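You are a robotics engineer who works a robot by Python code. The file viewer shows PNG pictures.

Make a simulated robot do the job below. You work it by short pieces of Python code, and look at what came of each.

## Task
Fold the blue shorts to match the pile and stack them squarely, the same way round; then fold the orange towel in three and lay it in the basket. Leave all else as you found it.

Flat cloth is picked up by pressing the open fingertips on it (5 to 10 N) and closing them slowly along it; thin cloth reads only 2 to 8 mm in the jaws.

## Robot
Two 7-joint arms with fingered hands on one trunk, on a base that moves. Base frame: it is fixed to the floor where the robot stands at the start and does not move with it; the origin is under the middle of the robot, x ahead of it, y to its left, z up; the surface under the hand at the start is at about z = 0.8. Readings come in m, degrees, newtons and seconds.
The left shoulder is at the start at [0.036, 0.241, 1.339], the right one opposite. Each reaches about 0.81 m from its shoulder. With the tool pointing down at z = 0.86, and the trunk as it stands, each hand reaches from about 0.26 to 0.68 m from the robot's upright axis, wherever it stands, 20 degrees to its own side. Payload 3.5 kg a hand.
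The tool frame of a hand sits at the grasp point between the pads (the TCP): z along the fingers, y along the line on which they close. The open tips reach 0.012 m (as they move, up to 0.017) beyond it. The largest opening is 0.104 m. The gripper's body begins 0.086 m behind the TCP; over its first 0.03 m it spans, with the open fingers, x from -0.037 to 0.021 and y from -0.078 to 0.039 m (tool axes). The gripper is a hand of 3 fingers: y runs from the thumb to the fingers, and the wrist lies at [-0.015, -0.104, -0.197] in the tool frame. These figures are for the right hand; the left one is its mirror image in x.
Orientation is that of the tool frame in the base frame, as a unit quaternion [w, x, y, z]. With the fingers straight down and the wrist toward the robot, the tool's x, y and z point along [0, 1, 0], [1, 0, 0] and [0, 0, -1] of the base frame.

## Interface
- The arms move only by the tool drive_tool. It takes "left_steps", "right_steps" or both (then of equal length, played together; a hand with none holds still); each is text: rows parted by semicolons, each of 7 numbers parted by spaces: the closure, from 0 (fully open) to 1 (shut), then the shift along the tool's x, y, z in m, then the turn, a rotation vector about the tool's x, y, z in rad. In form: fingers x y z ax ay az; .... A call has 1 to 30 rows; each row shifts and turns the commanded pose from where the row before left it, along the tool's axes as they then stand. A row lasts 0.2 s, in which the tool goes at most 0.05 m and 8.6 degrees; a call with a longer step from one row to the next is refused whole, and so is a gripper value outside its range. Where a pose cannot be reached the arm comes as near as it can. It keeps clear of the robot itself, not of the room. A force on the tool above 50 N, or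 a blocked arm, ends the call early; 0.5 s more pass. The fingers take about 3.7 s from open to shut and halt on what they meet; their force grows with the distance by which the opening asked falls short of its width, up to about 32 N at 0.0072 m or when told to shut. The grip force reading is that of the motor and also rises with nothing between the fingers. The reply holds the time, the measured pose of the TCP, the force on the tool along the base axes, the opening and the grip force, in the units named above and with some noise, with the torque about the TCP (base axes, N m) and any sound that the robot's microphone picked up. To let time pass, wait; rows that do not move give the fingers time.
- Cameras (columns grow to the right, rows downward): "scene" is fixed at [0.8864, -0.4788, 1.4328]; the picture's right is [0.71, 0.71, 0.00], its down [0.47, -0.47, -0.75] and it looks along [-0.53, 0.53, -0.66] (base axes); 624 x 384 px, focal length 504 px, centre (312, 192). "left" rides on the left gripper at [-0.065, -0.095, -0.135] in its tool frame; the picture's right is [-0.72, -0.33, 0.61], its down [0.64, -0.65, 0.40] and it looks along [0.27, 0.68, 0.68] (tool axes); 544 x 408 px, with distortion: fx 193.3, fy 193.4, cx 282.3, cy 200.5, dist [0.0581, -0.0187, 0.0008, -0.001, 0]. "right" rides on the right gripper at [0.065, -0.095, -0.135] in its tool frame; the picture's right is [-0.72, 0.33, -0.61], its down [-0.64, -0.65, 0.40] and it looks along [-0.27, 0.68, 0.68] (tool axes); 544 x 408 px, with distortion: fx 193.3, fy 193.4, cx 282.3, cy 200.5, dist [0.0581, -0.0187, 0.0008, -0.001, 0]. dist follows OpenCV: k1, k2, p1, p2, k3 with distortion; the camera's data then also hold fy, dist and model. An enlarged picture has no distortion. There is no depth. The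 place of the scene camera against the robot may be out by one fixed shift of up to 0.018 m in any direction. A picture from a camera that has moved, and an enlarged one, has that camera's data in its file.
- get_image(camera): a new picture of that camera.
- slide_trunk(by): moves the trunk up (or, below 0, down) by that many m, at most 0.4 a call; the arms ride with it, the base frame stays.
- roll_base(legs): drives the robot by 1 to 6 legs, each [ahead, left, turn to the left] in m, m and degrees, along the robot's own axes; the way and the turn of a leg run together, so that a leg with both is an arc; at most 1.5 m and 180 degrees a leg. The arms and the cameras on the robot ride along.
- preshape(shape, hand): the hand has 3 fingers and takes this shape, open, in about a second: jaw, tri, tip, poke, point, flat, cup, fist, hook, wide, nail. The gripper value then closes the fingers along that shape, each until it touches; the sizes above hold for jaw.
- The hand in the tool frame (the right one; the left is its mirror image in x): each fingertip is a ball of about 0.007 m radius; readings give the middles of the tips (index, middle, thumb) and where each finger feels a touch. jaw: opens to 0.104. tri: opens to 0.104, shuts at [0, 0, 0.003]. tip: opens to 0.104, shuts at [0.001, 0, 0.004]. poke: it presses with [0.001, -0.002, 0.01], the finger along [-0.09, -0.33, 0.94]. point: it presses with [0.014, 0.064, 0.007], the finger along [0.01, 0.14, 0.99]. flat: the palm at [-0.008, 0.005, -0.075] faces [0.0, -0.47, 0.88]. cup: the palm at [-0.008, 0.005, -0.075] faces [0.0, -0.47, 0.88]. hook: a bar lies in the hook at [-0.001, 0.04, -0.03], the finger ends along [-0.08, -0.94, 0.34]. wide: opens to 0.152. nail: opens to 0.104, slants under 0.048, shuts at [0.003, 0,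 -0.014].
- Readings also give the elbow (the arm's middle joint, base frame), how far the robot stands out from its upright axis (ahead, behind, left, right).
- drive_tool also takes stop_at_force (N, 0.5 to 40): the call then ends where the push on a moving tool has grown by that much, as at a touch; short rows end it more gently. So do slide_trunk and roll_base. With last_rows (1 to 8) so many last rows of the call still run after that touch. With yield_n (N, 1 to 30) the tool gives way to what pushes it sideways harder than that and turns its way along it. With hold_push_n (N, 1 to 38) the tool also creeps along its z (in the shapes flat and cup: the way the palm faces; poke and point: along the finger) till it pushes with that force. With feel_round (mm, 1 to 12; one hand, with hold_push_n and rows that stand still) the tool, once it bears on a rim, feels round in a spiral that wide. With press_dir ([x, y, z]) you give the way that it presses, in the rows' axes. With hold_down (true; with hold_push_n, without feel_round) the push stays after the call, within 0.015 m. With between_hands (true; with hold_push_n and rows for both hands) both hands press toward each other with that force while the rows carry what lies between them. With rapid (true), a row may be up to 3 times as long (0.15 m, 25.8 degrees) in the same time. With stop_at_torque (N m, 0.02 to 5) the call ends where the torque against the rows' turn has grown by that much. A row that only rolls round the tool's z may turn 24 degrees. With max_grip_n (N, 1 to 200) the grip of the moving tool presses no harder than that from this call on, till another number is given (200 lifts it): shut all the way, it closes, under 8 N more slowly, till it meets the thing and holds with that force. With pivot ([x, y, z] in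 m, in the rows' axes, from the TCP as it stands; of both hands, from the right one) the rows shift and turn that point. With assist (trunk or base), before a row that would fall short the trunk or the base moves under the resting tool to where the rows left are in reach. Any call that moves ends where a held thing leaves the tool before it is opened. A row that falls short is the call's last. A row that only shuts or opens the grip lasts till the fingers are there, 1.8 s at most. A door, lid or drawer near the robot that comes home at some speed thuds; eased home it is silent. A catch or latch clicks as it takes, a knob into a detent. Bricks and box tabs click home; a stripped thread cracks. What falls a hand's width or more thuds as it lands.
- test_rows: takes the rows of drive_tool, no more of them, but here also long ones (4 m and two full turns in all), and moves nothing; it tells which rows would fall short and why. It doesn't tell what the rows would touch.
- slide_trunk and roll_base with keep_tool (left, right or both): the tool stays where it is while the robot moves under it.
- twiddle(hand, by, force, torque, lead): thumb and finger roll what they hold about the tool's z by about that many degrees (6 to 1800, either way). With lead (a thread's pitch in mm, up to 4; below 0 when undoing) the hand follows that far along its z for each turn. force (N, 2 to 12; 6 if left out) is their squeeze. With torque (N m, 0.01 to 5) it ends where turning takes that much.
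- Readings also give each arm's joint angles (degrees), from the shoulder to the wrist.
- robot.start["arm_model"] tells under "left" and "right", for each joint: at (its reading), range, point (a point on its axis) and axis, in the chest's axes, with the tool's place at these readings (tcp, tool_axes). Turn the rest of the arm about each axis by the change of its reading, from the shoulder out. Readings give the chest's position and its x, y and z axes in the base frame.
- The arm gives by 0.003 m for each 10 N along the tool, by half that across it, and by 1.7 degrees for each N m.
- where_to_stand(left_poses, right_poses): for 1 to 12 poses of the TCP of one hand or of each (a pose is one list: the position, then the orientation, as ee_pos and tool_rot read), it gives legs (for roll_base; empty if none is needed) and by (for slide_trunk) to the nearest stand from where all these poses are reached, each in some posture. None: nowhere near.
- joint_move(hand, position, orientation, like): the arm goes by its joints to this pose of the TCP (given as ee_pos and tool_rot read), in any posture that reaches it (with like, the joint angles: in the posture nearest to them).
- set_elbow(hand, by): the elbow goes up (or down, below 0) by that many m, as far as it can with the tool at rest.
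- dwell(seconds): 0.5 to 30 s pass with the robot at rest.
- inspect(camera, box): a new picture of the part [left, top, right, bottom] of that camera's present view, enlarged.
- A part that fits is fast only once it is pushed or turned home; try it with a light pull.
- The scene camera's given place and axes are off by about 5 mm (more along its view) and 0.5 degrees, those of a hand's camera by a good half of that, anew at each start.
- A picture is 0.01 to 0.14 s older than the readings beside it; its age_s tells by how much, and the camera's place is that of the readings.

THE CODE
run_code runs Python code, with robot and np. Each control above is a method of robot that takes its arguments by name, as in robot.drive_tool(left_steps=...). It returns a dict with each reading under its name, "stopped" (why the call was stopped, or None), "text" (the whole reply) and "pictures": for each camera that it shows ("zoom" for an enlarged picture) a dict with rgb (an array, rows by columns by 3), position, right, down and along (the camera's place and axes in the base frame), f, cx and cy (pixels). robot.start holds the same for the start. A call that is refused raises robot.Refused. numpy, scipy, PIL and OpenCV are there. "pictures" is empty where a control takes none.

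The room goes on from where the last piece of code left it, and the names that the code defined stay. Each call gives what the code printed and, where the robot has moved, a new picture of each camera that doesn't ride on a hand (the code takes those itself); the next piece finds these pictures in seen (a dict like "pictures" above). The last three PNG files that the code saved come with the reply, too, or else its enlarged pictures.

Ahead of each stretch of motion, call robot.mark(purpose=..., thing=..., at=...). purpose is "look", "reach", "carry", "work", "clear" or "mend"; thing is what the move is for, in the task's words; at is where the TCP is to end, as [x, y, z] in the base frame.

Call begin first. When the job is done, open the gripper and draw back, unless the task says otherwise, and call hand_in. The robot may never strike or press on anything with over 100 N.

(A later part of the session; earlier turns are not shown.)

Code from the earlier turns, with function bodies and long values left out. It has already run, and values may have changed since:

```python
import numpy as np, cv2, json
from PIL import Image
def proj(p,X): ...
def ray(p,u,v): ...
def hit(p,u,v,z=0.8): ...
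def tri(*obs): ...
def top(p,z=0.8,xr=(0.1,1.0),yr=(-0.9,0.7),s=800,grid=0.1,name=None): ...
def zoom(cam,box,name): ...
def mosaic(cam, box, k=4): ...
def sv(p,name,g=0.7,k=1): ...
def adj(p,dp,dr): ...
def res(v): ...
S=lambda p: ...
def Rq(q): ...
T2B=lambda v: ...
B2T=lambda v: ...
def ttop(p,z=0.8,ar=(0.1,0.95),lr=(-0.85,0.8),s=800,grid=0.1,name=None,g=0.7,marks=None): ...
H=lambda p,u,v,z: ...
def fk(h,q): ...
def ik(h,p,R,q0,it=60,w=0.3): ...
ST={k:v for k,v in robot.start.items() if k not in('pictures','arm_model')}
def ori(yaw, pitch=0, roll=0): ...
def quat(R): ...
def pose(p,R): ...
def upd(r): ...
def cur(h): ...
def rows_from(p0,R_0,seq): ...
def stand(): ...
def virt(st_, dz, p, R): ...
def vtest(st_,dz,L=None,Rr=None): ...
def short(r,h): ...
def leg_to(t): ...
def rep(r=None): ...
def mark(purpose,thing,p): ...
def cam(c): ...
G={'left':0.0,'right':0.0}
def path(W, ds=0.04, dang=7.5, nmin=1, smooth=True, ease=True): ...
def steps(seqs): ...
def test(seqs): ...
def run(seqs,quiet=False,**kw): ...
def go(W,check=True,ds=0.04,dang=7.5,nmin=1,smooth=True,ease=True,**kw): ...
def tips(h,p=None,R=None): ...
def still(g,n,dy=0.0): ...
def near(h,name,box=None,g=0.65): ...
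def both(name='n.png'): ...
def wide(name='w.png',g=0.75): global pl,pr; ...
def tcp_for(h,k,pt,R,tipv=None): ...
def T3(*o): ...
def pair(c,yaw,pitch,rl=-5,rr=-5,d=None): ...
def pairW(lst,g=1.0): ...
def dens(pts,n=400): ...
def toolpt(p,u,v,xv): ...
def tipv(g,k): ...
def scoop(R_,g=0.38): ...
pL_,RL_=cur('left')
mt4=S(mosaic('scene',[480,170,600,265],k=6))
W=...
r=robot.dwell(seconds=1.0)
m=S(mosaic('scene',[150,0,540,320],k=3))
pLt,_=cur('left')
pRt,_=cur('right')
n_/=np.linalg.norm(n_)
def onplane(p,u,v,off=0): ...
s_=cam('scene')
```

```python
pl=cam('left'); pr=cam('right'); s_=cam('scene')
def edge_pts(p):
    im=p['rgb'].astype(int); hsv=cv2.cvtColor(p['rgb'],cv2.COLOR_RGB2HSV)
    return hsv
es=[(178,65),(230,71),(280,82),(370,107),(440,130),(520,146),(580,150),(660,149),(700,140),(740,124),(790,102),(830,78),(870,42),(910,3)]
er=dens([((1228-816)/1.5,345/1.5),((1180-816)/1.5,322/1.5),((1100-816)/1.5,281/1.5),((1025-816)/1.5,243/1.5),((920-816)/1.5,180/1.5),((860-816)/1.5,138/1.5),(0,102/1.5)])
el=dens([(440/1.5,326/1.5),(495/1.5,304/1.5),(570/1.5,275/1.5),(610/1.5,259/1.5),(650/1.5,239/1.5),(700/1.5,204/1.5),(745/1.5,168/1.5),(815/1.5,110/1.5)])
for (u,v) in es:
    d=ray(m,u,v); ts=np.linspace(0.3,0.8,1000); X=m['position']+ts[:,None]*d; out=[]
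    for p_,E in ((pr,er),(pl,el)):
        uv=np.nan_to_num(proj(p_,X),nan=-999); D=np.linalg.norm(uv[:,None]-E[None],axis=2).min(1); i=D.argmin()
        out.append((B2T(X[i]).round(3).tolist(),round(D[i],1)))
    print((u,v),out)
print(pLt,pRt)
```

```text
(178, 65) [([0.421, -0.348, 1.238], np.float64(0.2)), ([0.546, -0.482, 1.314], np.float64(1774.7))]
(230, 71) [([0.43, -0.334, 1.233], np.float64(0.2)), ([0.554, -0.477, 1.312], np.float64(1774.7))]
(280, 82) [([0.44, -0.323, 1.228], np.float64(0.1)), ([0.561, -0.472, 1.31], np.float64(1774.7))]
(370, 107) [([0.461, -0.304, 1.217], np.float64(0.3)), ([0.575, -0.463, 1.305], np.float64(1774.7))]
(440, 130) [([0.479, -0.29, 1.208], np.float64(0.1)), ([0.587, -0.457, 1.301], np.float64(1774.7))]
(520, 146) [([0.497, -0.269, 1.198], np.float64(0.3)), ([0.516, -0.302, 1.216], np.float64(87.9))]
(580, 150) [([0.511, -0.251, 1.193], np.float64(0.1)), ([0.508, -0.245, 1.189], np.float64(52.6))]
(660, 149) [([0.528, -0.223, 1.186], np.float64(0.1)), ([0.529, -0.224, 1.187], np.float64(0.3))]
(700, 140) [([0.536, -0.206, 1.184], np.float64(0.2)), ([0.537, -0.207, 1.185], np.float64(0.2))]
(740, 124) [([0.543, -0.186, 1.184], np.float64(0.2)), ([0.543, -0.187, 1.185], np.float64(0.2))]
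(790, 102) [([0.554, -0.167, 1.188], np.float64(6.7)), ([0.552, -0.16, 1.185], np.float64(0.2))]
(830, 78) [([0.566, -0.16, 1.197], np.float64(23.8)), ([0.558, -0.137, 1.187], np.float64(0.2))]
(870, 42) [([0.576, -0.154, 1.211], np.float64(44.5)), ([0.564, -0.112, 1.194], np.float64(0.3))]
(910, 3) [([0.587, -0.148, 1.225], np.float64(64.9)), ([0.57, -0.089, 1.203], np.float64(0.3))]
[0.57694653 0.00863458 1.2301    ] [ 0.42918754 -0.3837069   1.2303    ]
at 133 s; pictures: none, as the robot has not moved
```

```python
for nm,(u,v) in dict(bulge=(1062,245),rim1=(980,315),rim2=(890,378),rim3=(828,352),tip=(850,533),lowR=(214,886),low2=(700,555)).items():
    d=B2T(ray(m,u,v)); o=B2T(m['position']); ts=np.linspace(0.4,1.1,701); X=o+ts[:,None]*d
    D=np.linalg.norm(X-pLt,axis=1); i=D.argmin()
    j=[k for k in range(700) if (D[k]-0.355)*(D[k+1]-0.355)<=0]
    print(nm,'min',D[i].round(3),X[i].round(3),'at .355',[X[k].round(3).tolist() for k in j])
sv(mosaic('scene',[400,0,530,190],k=5),'m.png',0.45)
```

```text
bulge min 0.159 [ 0.645 -0.049  1.099] at .355 [[0.685, -0.329, 1.244], [0.606, 0.231, 0.955]]
rim1 min 0.186 [ 0.624 -0.076  1.071] at .355 [[0.671, -0.334, 1.222], [0.576, 0.181, 0.92]]
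rim2 min 0.218 [ 0.598 -0.107  1.046] at .355 [[0.652, -0.337, 1.198], [0.543, 0.121, 0.896]]
rim3 min 0.214 [ 0.569 -0.11   1.052] at .355 [[0.635, -0.34, 1.202], [0.502, 0.119, 0.902]]
tip min 0.289 [ 0.609 -0.168  1.004] at .355 [[0.648, -0.326, 1.133], [0.571, -0.012, 0.876]]
lowR min 0.528 [ 0.5   -0.47   1.021] at .355 []
low2 min 0.319 [ 0.556 -0.208  0.997] at .355 [[0.599, -0.321, 1.099], [0.515, -0.096, 0.897]]
at 133 s; pictures: m.png
```

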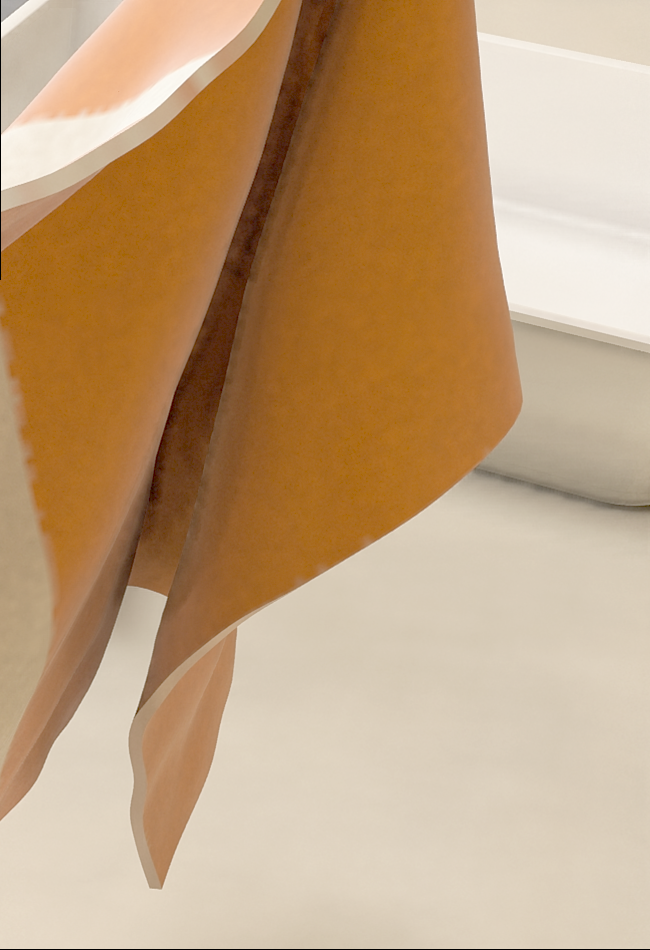

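```python
yw=-27; f_=np.array([np.cos(np.radians(yw)),np.sin(np.radians(yw)),0]); cF=np.array([0.355,-0.225,0])
mark('work','orange towel',cF+[0,0,0.83])
lst=[(cF+0.30*f_+[0,0,1.215],yw+2,42,0,0,0.44),(cF+0.38*f_+[0,0,1.165],yw,46,0,0,0.45),(cF+0.27*f_+[0,0,1.06],yw,46,0,0,0.452),(cF+0.14*f_+[0,0,0.945],yw,42,0,0,0.452),(cF+0.04*f_+[0,0,0.86],yw,38,0,0,0.452),(cF+[0,0,0.832],yw,36,0,0,0.452)]
s=path(pairW(lst),ds=0.03); t=test(s); print(len(s['left']),t)
```

```text
30 every row is in reach
at 133 s; pictures: scene
```

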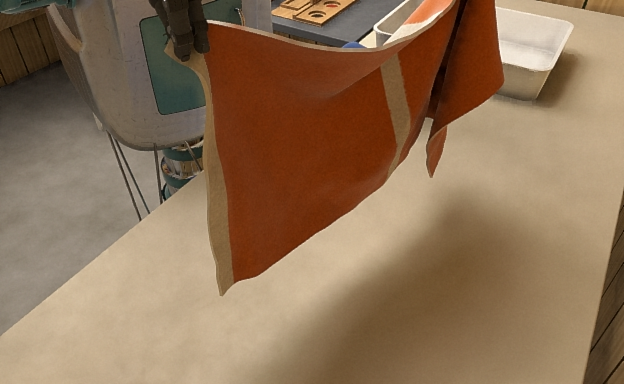

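```python
n1=22
r=run({h:x[:n1] for h,x in s.items()})
if not r['stopped'] and ST['left_elbow'][2]>1.03:
    START={h:(s[h][n1-1][1],s[h][n1-1][2]) for h in s}
    r=run({h:x[n1:] for h,x in s.items()})
wide()
m=cam('scene'); ttop(m,0.804,ar=(0.1,0.9),lr=(-0.8,0.3),s=1100,name='tt.png')
```

```text
stopped: None  t= 138.1
["left joints allow a turn about the tool's z of: [340.0, -140.0]", "right joints allow a turn about the tool's z of: [100.0, -50.0]"]
left [ 0.603  -0.0982  0.9664] z [ 0.61 -0.31 -0.73] y [ 0.66 -0.33  0.68] w 0.0 gf 31.9 F [-1.6 -2.   1.5] elb [0.4  0.29 1.05] q [ 71  40 -81 112 -13 -64  86]
right [ 0.3987 -0.5021  0.9667] z [ 0.61 -0.31 -0.73] y [ 0.65 -0.33  0.68] w 0.0 gf 32.4 F [ 1.  -0.1 -0.3] elb [-0.03 -0.55  1.11] q [ 70  72 -84 124 -17 -60 100]
stand [-2.50e-02  3.00e-03 -2.04e+01] chest [ 0.029 -0.017  1.172] [ 0.155 -0.016  0.988] [0.64, 0.24, 0.48, 0.58]
stopped: None  t= 140.2
["left joints allow a turn about the tool's z of: [100.0, -110.0]", "right joints allow a turn about the tool's z of: [60.0, -70.0]"]
left [ 0.4567 -0.024   0.833 ] z [ 0.52 -0.27 -0.81] y [ 0.72 -0.36  0.59] w 0.0 gf 32.0 F [-0.9 -0.8  0.9] elb [0.34 0.35 1.  ] q [ 49  49 -92 128 -35 -76  96]
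right [ 0.2527 -0.4274  0.8318] z [ 0.53 -0.27 -0.81] y [ 0.72 -0.36  0.59] w 0.0 gf 31.8 F [ 1.2 -0.8 -0.5] elb [-0.08 -0.54  1.08] q [  47   75 -100  134  -46  -76  115]
stand [-2.50e-02  3.00e-03 -2.04e+01] chest [ 0.029 -0.018  1.171] [ 0.156 -0.017  0.988] [0.48, 0.24, 0.51, 0.59]
at 141 s; pictures: scene, w.png, tt.png
```

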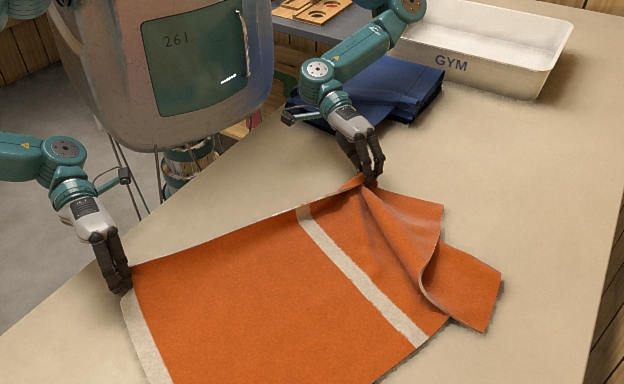

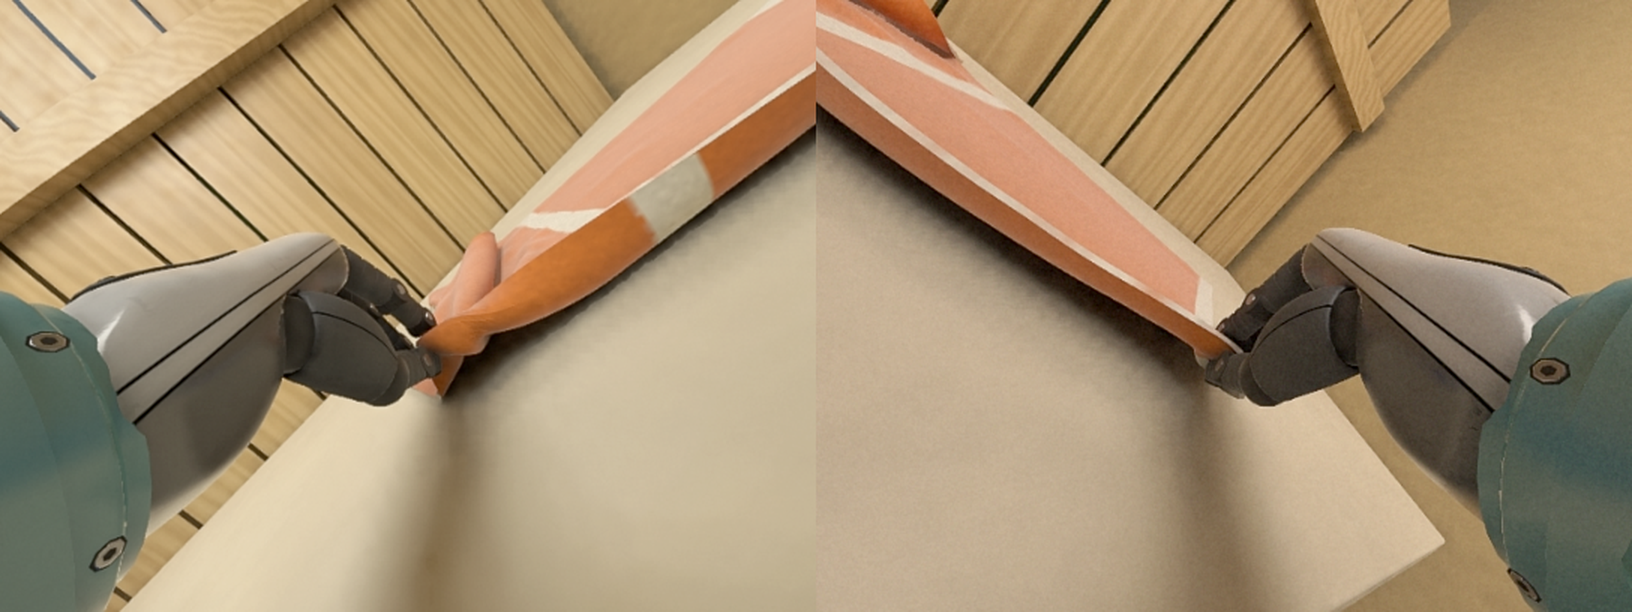

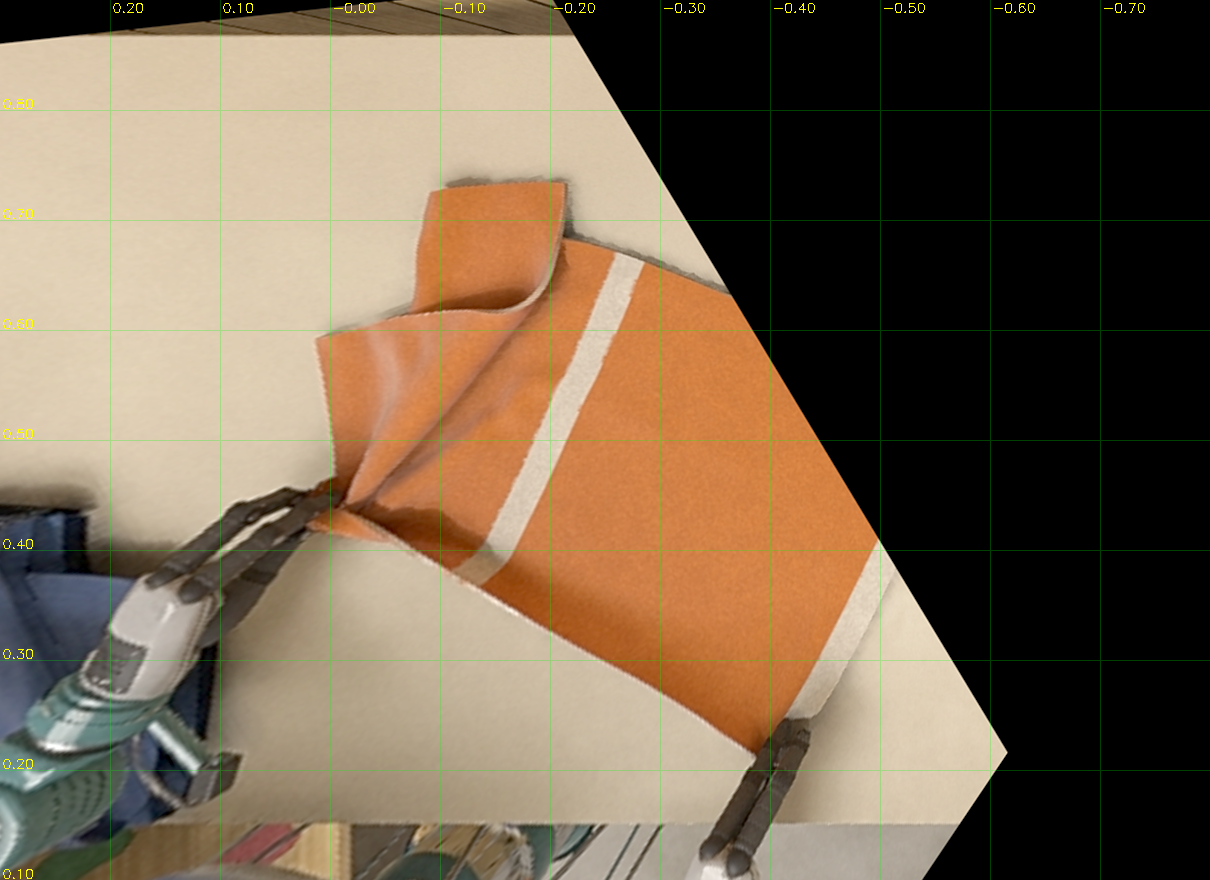

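```python
mark('clear','orange towel',[0.36,-0.23,0.98])
pL_,RL_=cur('left'); pR_,RR_=cur('right')
r=run({'left':[(0.68,pL_,RL_)],'right':[(0.68,pR_,RR_)]},quiet=True); print(ST['left_width'],ST['right_width'],ST['time'])
W={'left':[(0.6,pL_-0.035*RL_[:,2],RL_),(0.4,[0.44,-0.03,0.93],ori(-22,20,0)),(0.25,[0.44,-0.07,1.0],ori(-10,5,0))],
   'right':[(0.6,pR_-0.03*RR_[:,2],RR_),(0.4,[0.27,-0.42,0.93],ori(-22,20,0)),(0.25,[0.36,-0.38,1.0],ori(-10,5,0))]}
r=go(W,ds=0.025)
wide()
m=cam('scene'); a=ttop(m,0.804,ar=(0.15,0.8),lr=(-0.7,0.1),s=1000); b=ttop(pl,0.804,ar=(0.15,0.8),lr=(-0.7,0.1),s=1000); c=ttop(pr,0.804,ar=(0.15,0.8),lr=(-0.7,0.1),s=1000)
Image.fromarray(np.vstack([np.hstack([a,b]),np.hstack([c,c*0])])).save('tt.png')
```

```text
0.0394 0.0351 141.9
NOT RUN: right hand would fall short: row 3, 4, 5, 6, 7, 8, 9, 10 (row 3: joint 4 at its end (1 is at the shoulder); short by 0.014 m and 3.0 degrees; another posture of the arm reaches the last pose; with assist the robot looks for a place from which the rows are in reach)
at 143 s; pictures: scene, w.png, tt.png
```

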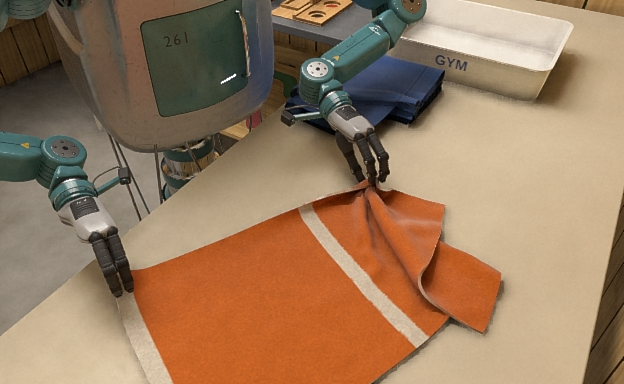

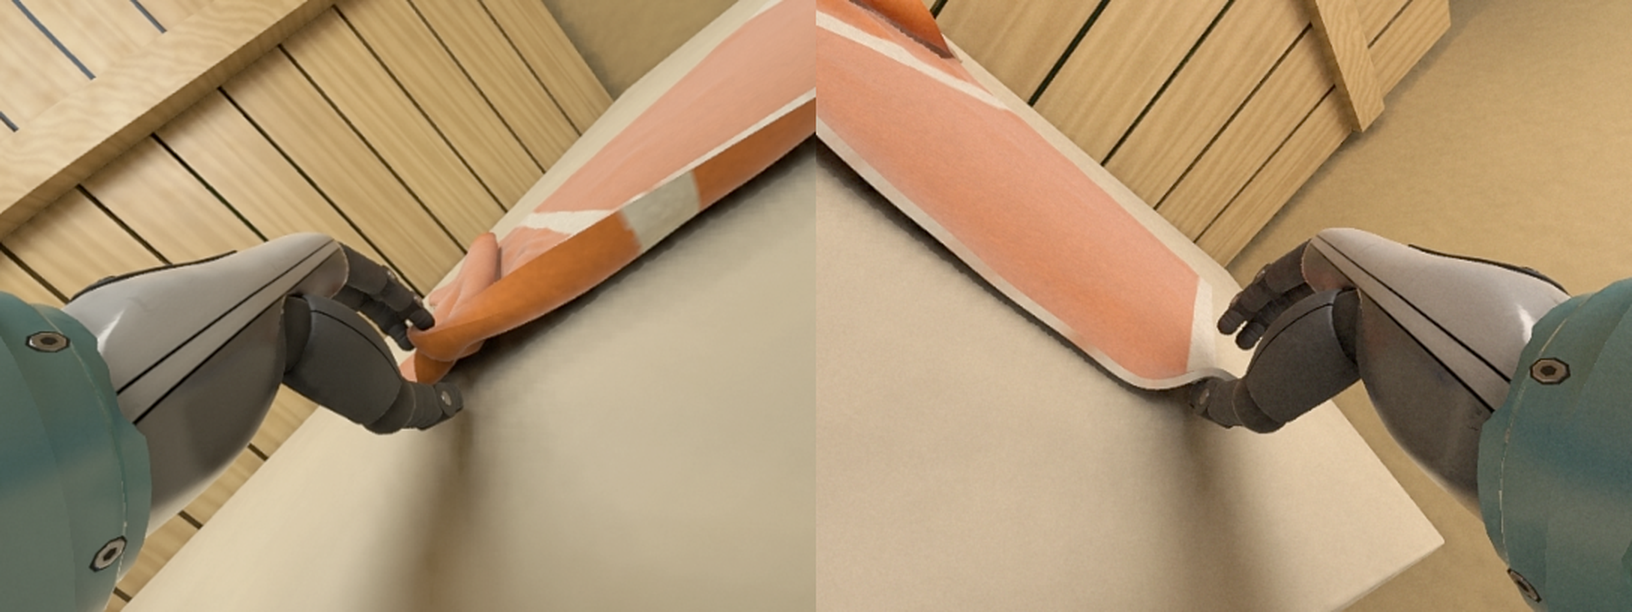

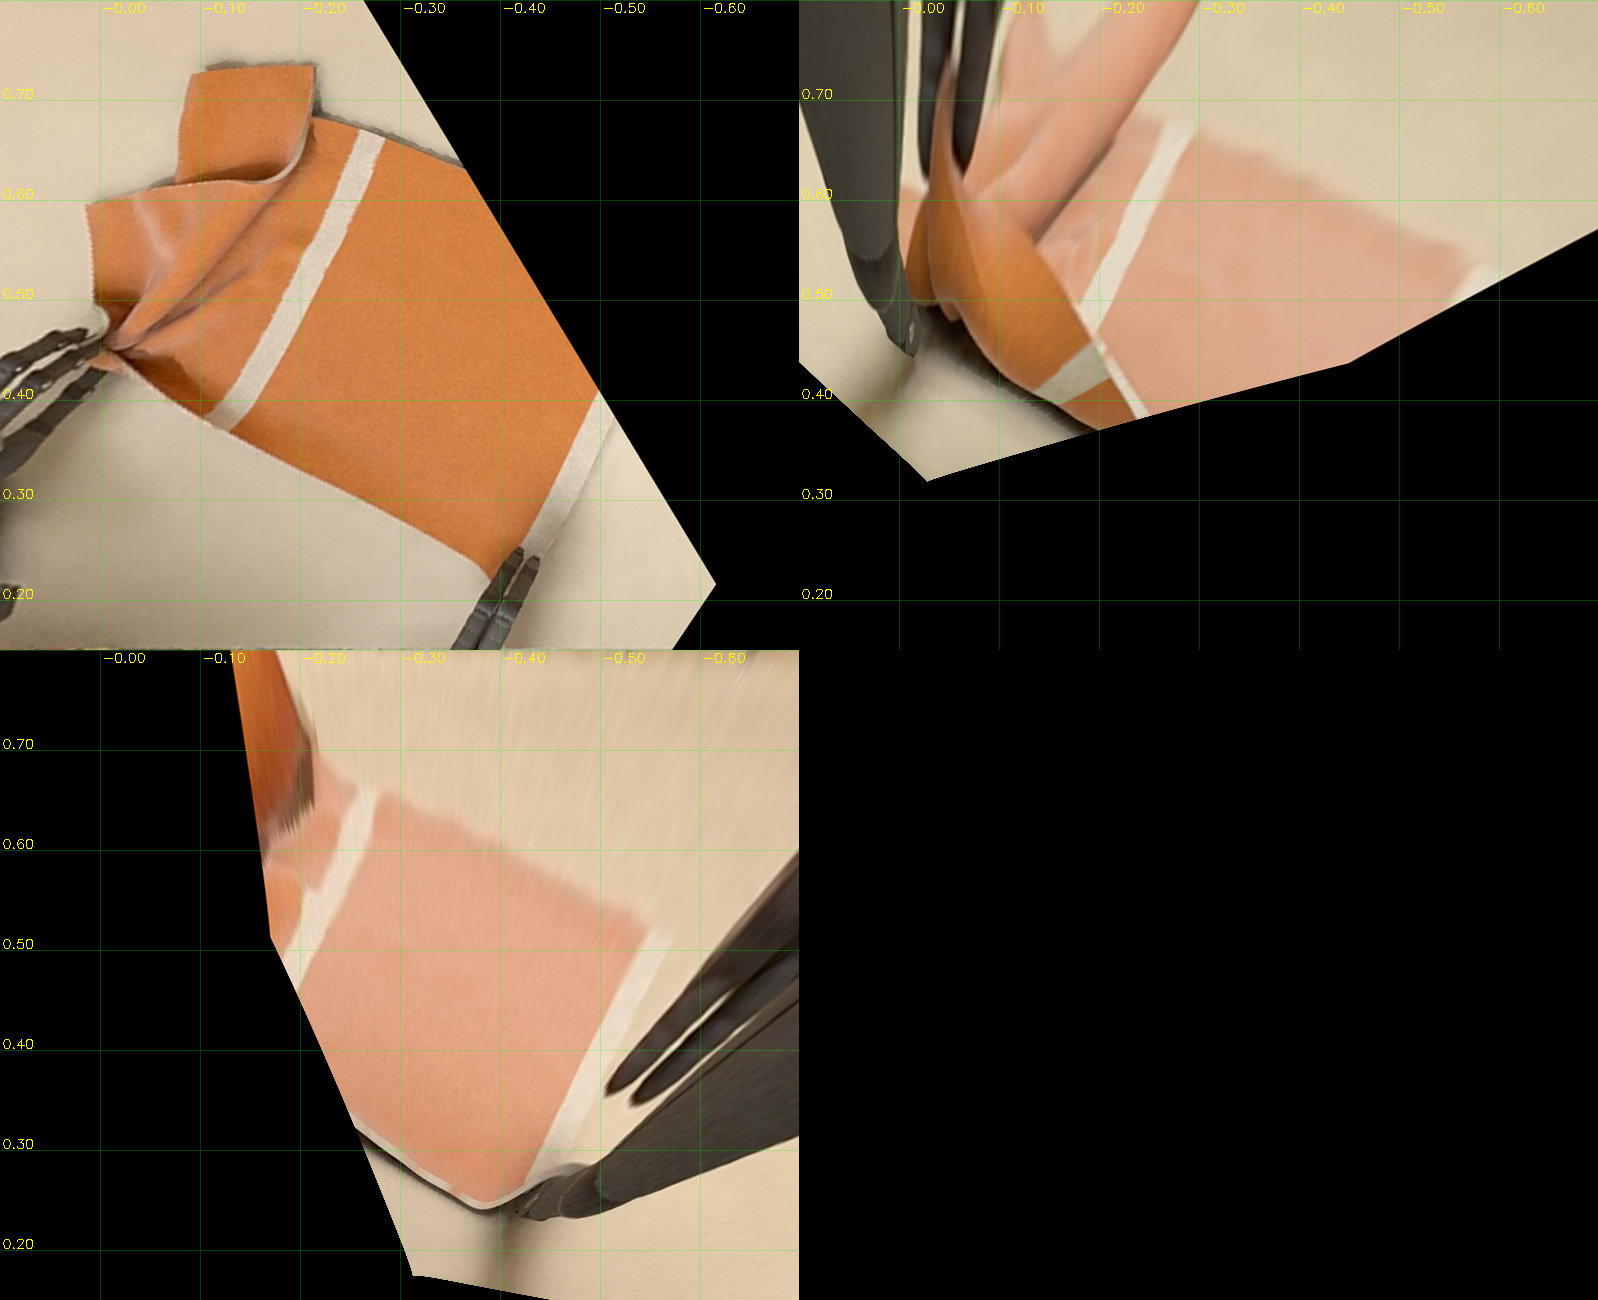

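```python
pL_,RL_=cur('left'); pR_,RR_=cur('right'); nl=np.array([0.454,0.891,0])
W={'left':[(0.6,pL_-0.035*RL_[:,2],RL_),(0.5,[0.44,-0.03,0.92],ori(-22,22,0)),(0.25,[0.45,-0.07,1.0],ori(-10,5,0))],
   'right':[(0.62,pR_-0.012*f_-0.035*nl+[0,0,0.004],RR_),(0.5,[0.28,-0.48,0.90],ori(-25,25,0)),(0.25,[0.42,-0.40,1.0],ori(-10,5,0))]}
r=go(W,ds=0.025)
wide()
m=cam('scene'); a=ttop(m,0.804,ar=(0.15,0.8),lr=(-0.7,0.1),s=1000); b=ttop(pl,0.804,ar=(0.15,0.8),lr=(-0.7,0.1),s=1000); c=ttop(pr,0.804,ar=(0.15,0.8),lr=(-0.7,0.1),s=1000)
Image.fromarray(np.vstack([np.hstack([a,b]),np.hstack([c,c*0])])).save('tt.png')
```

```text
stopped: None  t= 147.5
["left joints allow a turn about the tool's z of: [250.0, -80.0]", "right joints allow a turn about the tool's z of: [160.0, -190.0]"]
left [ 0.4498 -0.0692  0.9997] z [ 0.09 -0.01 -1.  ] y [ 0.98 -0.17  0.09] w 0.0802 gf 0.1 F [-0.  -0.2  0.4] elb [0.42 0.22 1.1 ] q [  82   27  -69  127   40 -115   88]
right [ 0.42   -0.4008  1.    ] z [ 0.08 -0.01 -1.  ] y [ 0.98 -0.18  0.08] w 0.0761 gf 0.3 F [-0.1 -0.7 -0.1] elb [ 0.06 -0.54  1.15] q [ 90  56 -75 114  57 -70  50]
stand [-2.50e-02  3.00e-03 -2.04e+01] chest [ 0.028 -0.017  1.172] [ 0.156 -0.017  0.988] [0.63, 0.24, 0.42, 0.54]
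at 148 s; pictures: scene, w.png, tt.png
```

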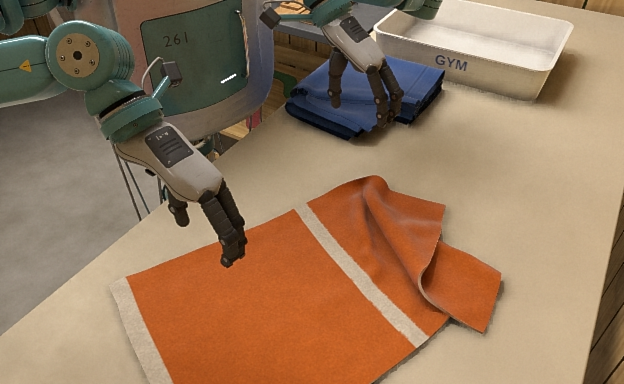

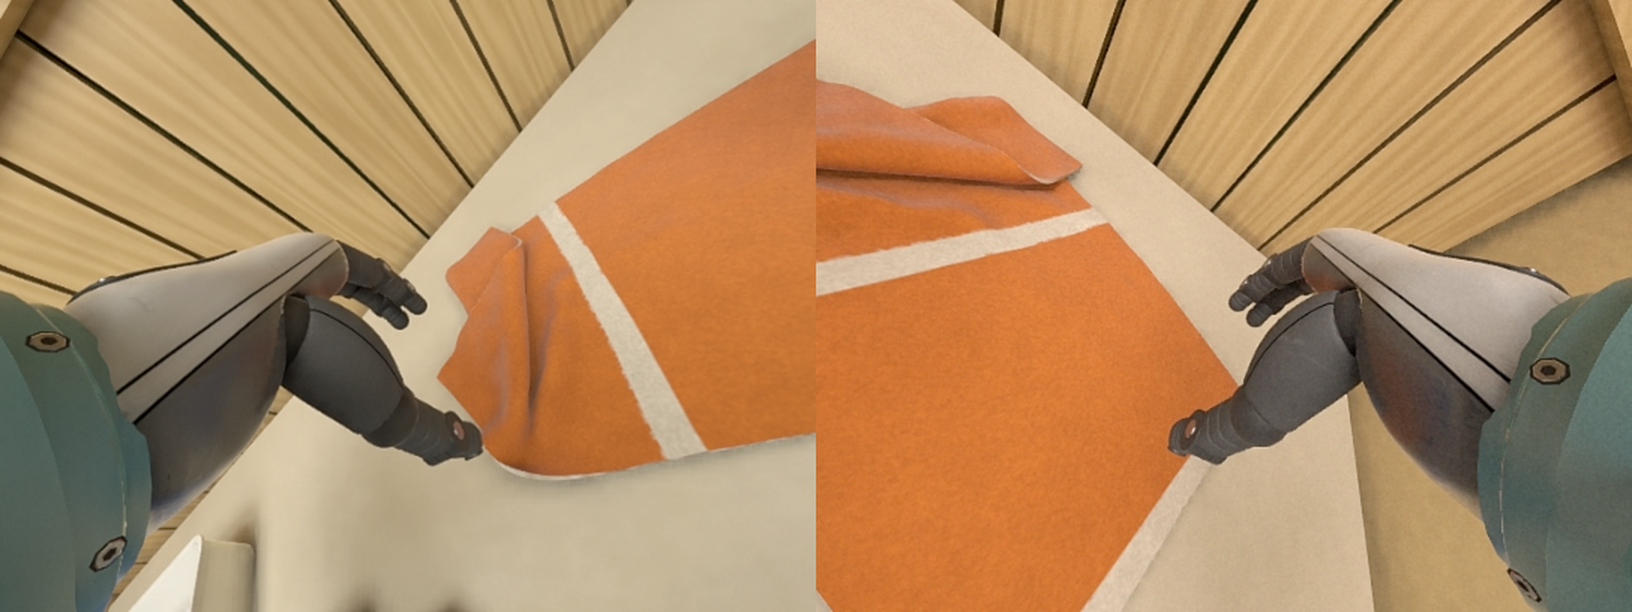

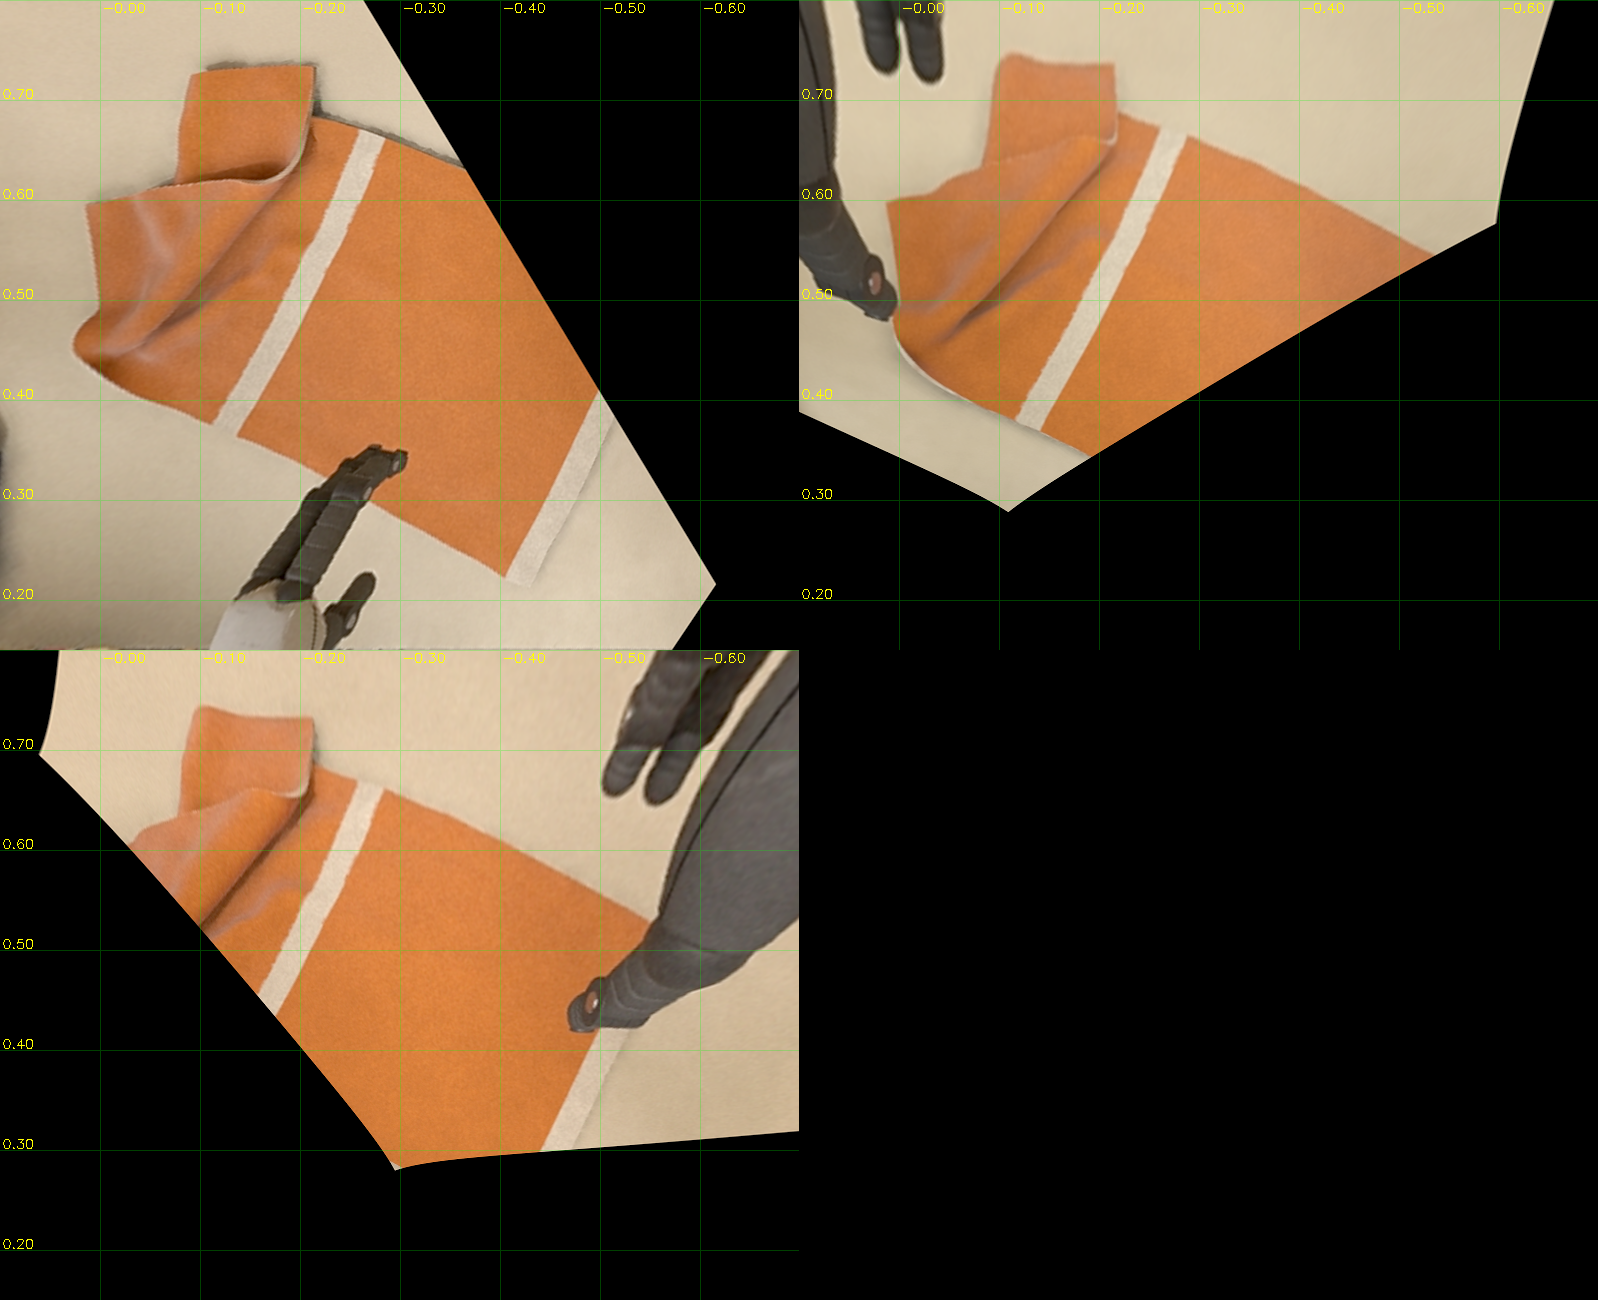

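```python
C1t=np.array([0.212,-0.428,0]); e_=np.array([0.463,0.886,0]); s_v=np.array([0.886,-0.463,0])
E1=C1t+0.213*e_+0.030*s_v; E2=C1t+0.213*e_+0.302*s_v; print(E1,E2)
OY=ori(62.4)
for st_ in [(-0.08,-0.36,15),(-0.08,-0.38,20),(-0.10,-0.36,12),(-0.06,-0.40,22)]:
    r=vtest(st_,0,[(E1+[0,0.06,0.93],ori(40)),(E1+[0,0,0.87],OY),(E1+[0,0,0.81],OY),(E1+[0.0,0.05,1.0],ori(50,10)),([0.33,-0.10,1.25],ori(22,20))],[(E2+[-0.02,-0.02,0.93],ori(40)),(E2+[0,0,0.87],OY),(E2+[0,0,0.81],OY),(E2+[-0.05,0,1.0],ori(50,10)),([0.43,-0.35,1.25],ori(22,20))])
    print(st_,short(r,'left'),'|',short(r,'right'))
```

```text
[ 0.337199 -0.253172  0.      ] [ 0.578191 -0.379108  0.      ]
(-0.08, -0.36, 15) ok | ok
(-0.08, -0.38, 20) ok | ok
(-0.1, -0.36, 12) ok | ok
(-0.06, -0.4, 22) ok | ok
at 148 s; pictures: scene
```

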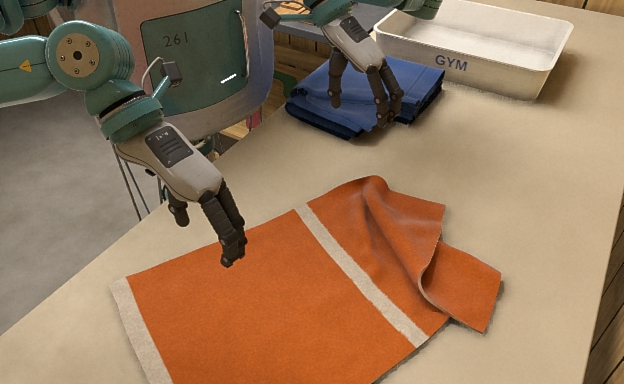

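```python
mark('reach','orange towel',E2+[0,0,0.815])
r=robot.roll_base(legs=[leg_to((-0.08,-0.355,17))]); rep(r)
gT=0.36
if not r['stopped']:
    r=go({'left':[(0.3,E1+[0.01,0.045,0.93],ori(46,2)),(gT,E1+[0,0,0.835],OY)],'right':[(0.3,E2+[-0.025,-0.02,0.93],ori(46,2)),(gT,E2+[0,0,0.835],OY)]},ds=0.03)
wide()
mk=[[t] for t in list(tips('left'))+list(tips('right'))]
m=cam('scene'); a=ttop(pl,0.804,ar=(0.2,0.72),lr=(-0.6,-0.05),s=1300,marks=mk); b=ttop(pr,0.804,ar=(0.2,0.72),lr=(-0.6,-0.05),s=1300,marks=mk)
Image.fromarray(np.hstack([a,b])).save('tt.png')
```

```text
stopped: None  t= 150.0
left [ 0.3418 -0.1277  0.9997] z [ 0.08  0.04 -1.  ] y [0.88 0.46 0.09] w 0.0802 gf 0.1 F [0.1 0.6 0.5] elb [0.15 0.08 1.1 ] q [  82   27  -69  127   40 -115   88]
right [ 0.5204 -0.4075  0.9999] z [ 0.08  0.04 -1.  ] y [0.88 0.46 0.09] w 0.0761 gf 0.0 F [-0.3 -0.7  0.1] elb [ 0.32 -0.73  1.15] q [ 90  56 -75 114  57 -70  50]
stand [-0.075 -0.36  17.4  ] chest [-0.024 -0.343  1.171] [0.133 0.083 0.988] [0.63, 0.24, 0.42, 0.54]
stopped: None  t= 152.1
["left joints allow a turn about the tool's z of: [120.0, -40.0]", "right joints allow a turn about the tool's z of: [140.0, -40.0]"]
left [ 0.337  -0.2541  0.8347] z [-0.    0.01 -1.  ] y [0.47 0.88 0.  ] w 0.0664 gf 0.0 F [-0.1  0.7  0.6] elb [ 0.21 -0.07  1.07] q [  81   -4  -98   93   49 -114  140]
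right [ 0.5778 -0.3795  0.8346] z [-0.  0. -1.] y [ 0.46  0.89 -0.  ] w 0.0659 gf 0.1 F [ 0.1 -0.   0.1] elb [ 0.34 -0.67  1.08] q [ 77  41 -79  72  87 -46 -19]
stand [-0.075 -0.361 17.4  ] chest [-0.023 -0.344  1.171] [0.134 0.082 0.988] [0.68, 0.24, 0.3, 0.48]
at 152 s; pictures: scene, w.png, tt.png
```

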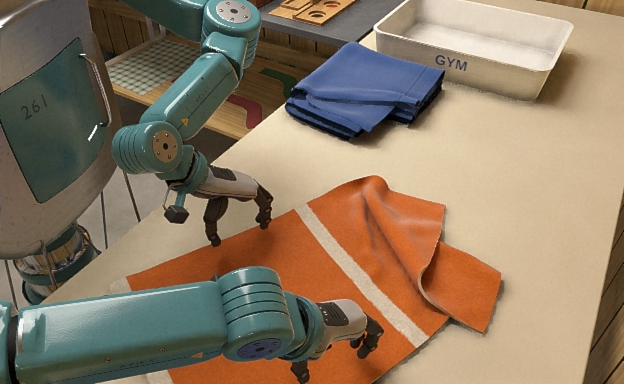

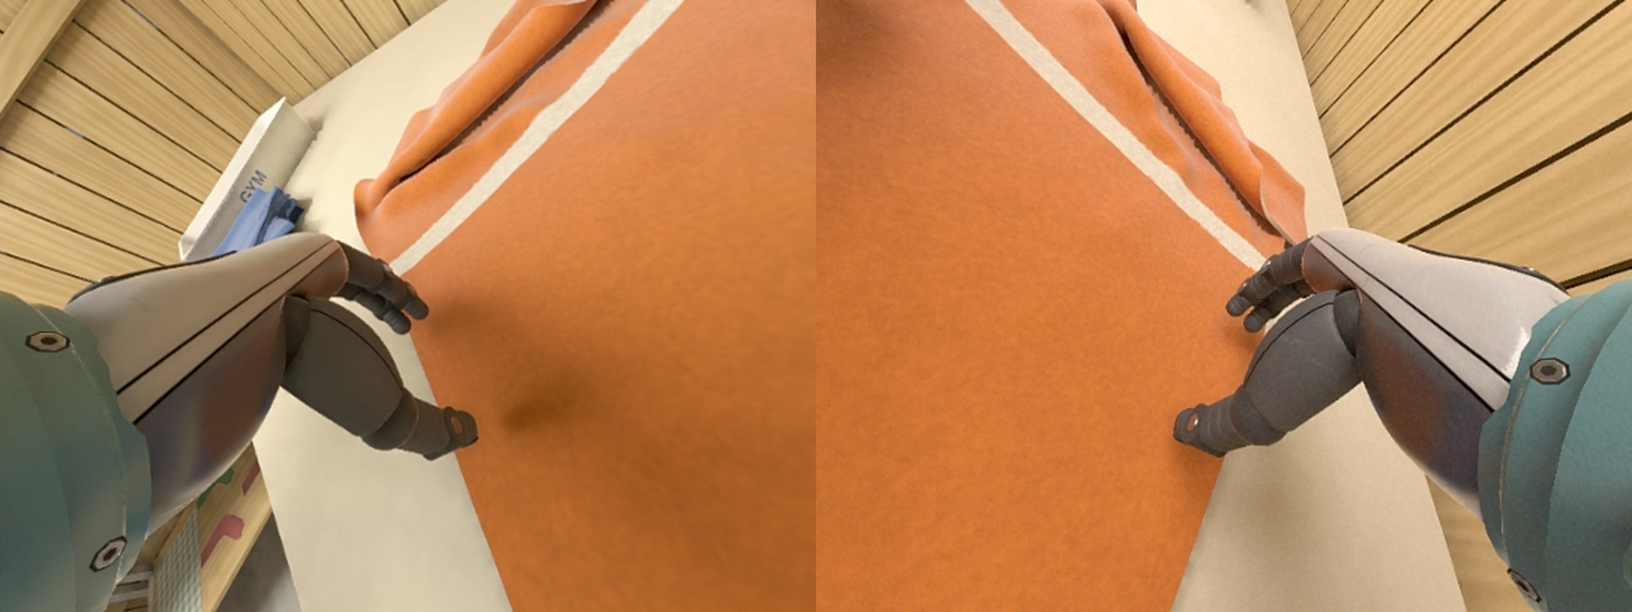

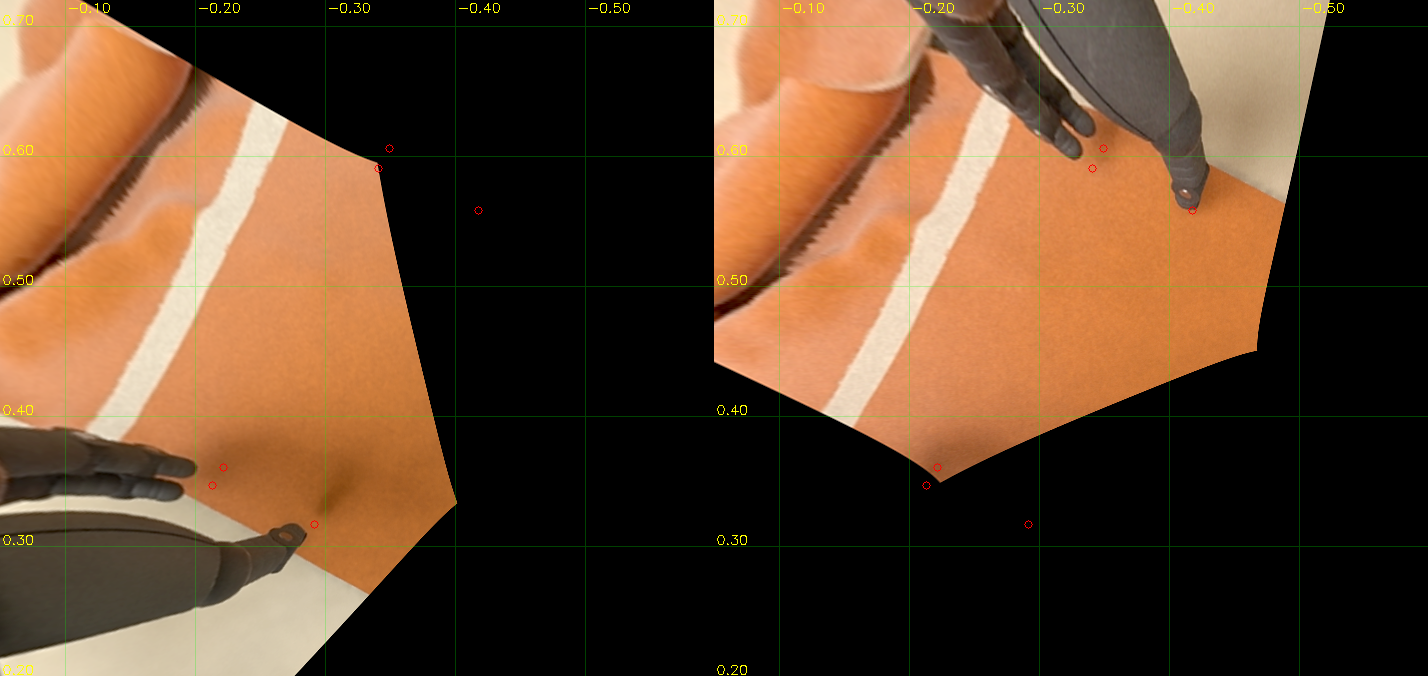

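```python
r=go({'left':[(gT,E1+[0,0,0.820],OY)],'right':[(gT,E2+[0,0,0.820],OY)]},ds=0.015)
mark('work','orange towel',E2+[0,0,0.813])
st_=still(gT,6)+'; '+still((gT,1.0),3)+'; '+still(1.0,2)
r=robot.drive_tool(left_steps=st_,right_steps=st_,hold_push_n=7); G['left']=G['right']=1.0; rep(r)
wide(); both()
```

```text
stopped: None  t= 152.7
["left joints allow a turn about the tool's z of: [130.0, -40.0]", "right joints allow a turn about the tool's z of: [140.0, -40.0]"]
left [ 0.3377 -0.2529  0.8207] z [ 0. -0. -1.] y [ 0.46  0.89 -0.  ] w 0.0664 gf 0.0 F [0.4 0.6 0.2] elb [ 0.2  -0.07  1.06] q [  79   -4 -100   92   47 -112  140]
right [ 0.5789 -0.3795  0.8204] z [-0.  0. -1.] y [ 0.47  0.88 -0.  ] w 0.0659 gf 0.0 F [-0.2 -0.3  0.4] elb [ 0.34 -0.66  1.07] q [ 76  40 -79  70  87 -45 -21]
stand [-0.075 -0.361 17.4  ] chest [-0.023 -0.344  1.171] [0.134 0.083 0.988] [0.68, 0.24, 0.3, 0.48]
stopped: None  t= 156.2
["left joints allow a turn about the tool's z of: [130.0, -40.0]", "right joints allow a turn about the tool's z of: [140.0, -40.0]"]
left [ 0.3379 -0.2532  0.8146] z [ 0.01 -0.   -1.  ] y [0.46 0.89 0.  ] w 0.0092 gf 32.4 F [1.6 1.8 8.8] elb [ 0.2  -0.07  1.06] q [  79   -4 -100   91   46 -112  140]
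right [ 0.5795 -0.378   0.814 ] z [ 0.    0.01 -1.  ] y [0.47 0.88 0.01] w 0.0103 gf 31.8 F [ 1.9 -0.8  8.2] elb [ 0.34 -0.66  1.07] q [ 75  39 -79  69  87 -44 -22]
stand [-0.075 -0.361 17.4  ] chest [-0.024 -0.344  1.171] [0.133 0.082 0.988] [0.67, 0.24, 0.3, 0.48]
at 156 s; pictures: scene, w.png, n.png
```

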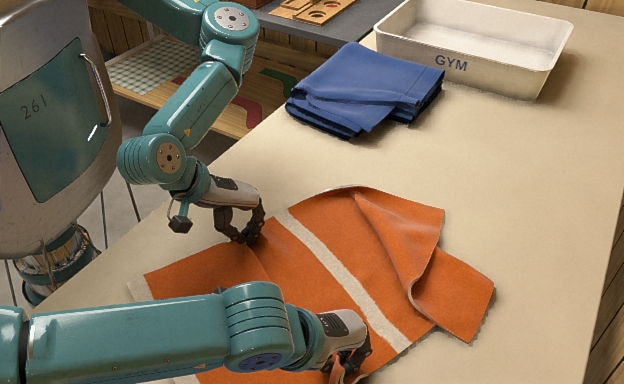

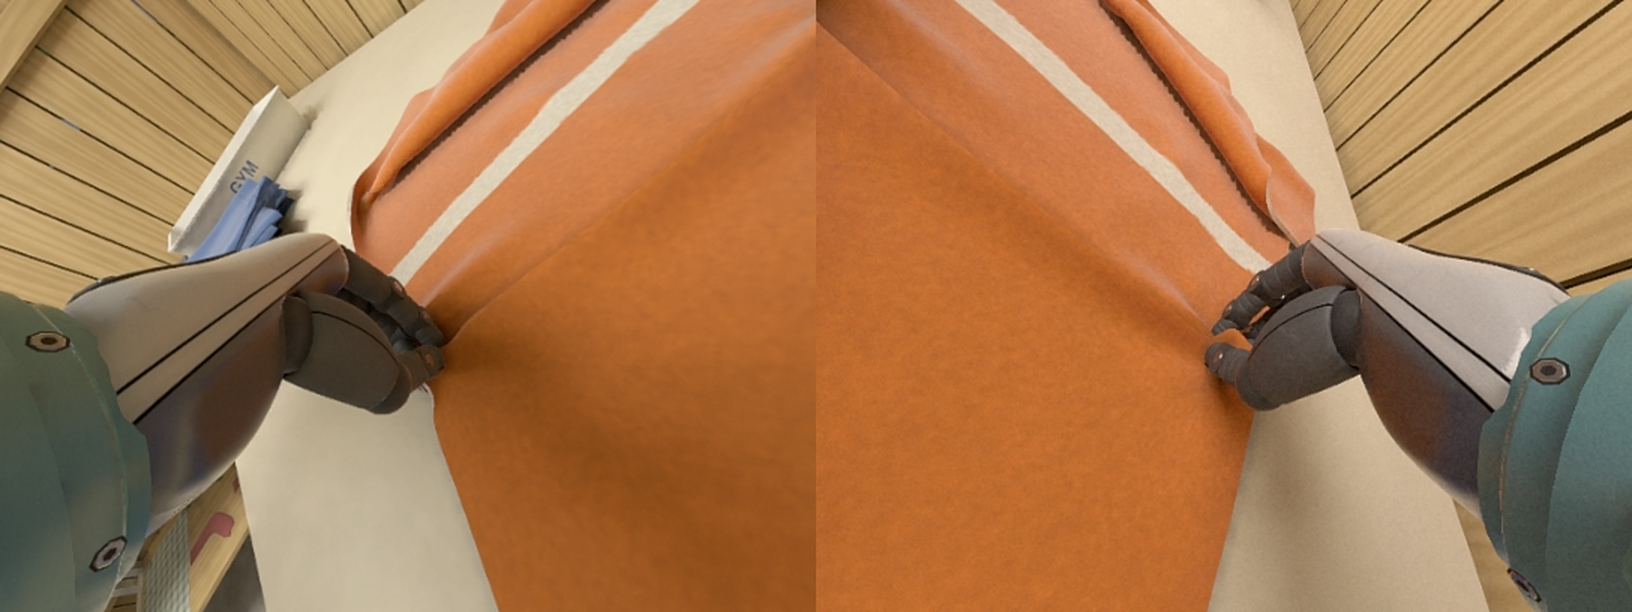

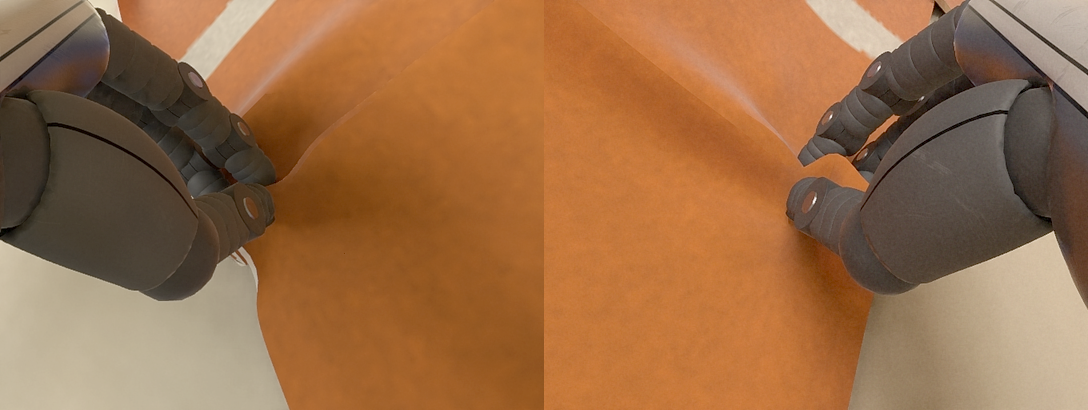

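```python
sv(mosaic('left',[240,190,340,290],k=6),'b.png',0.5,1.4)
sv(mosaic('scene',[200,195,300,275],k=6),'m.png',0.5,1.6)
print(ST['left_fingertips'],ST['right_fingertips']); print([x for x in ST['text'].split('\n') if 'touch' in x or 'feel' in x])
```

```text
[[-0.0057, 0.0111, 0.0037], [0.0109, 0.0102, 0.0016], [-0.0024, -0.0017, -0.0009]] [[0.0072, 0.0141, 0.0037], [-0.0111, 0.008, 0.0017], [0.0035, -0.003, -0.0017]]
[]
at 156 s; pictures: b.png, m.png
```

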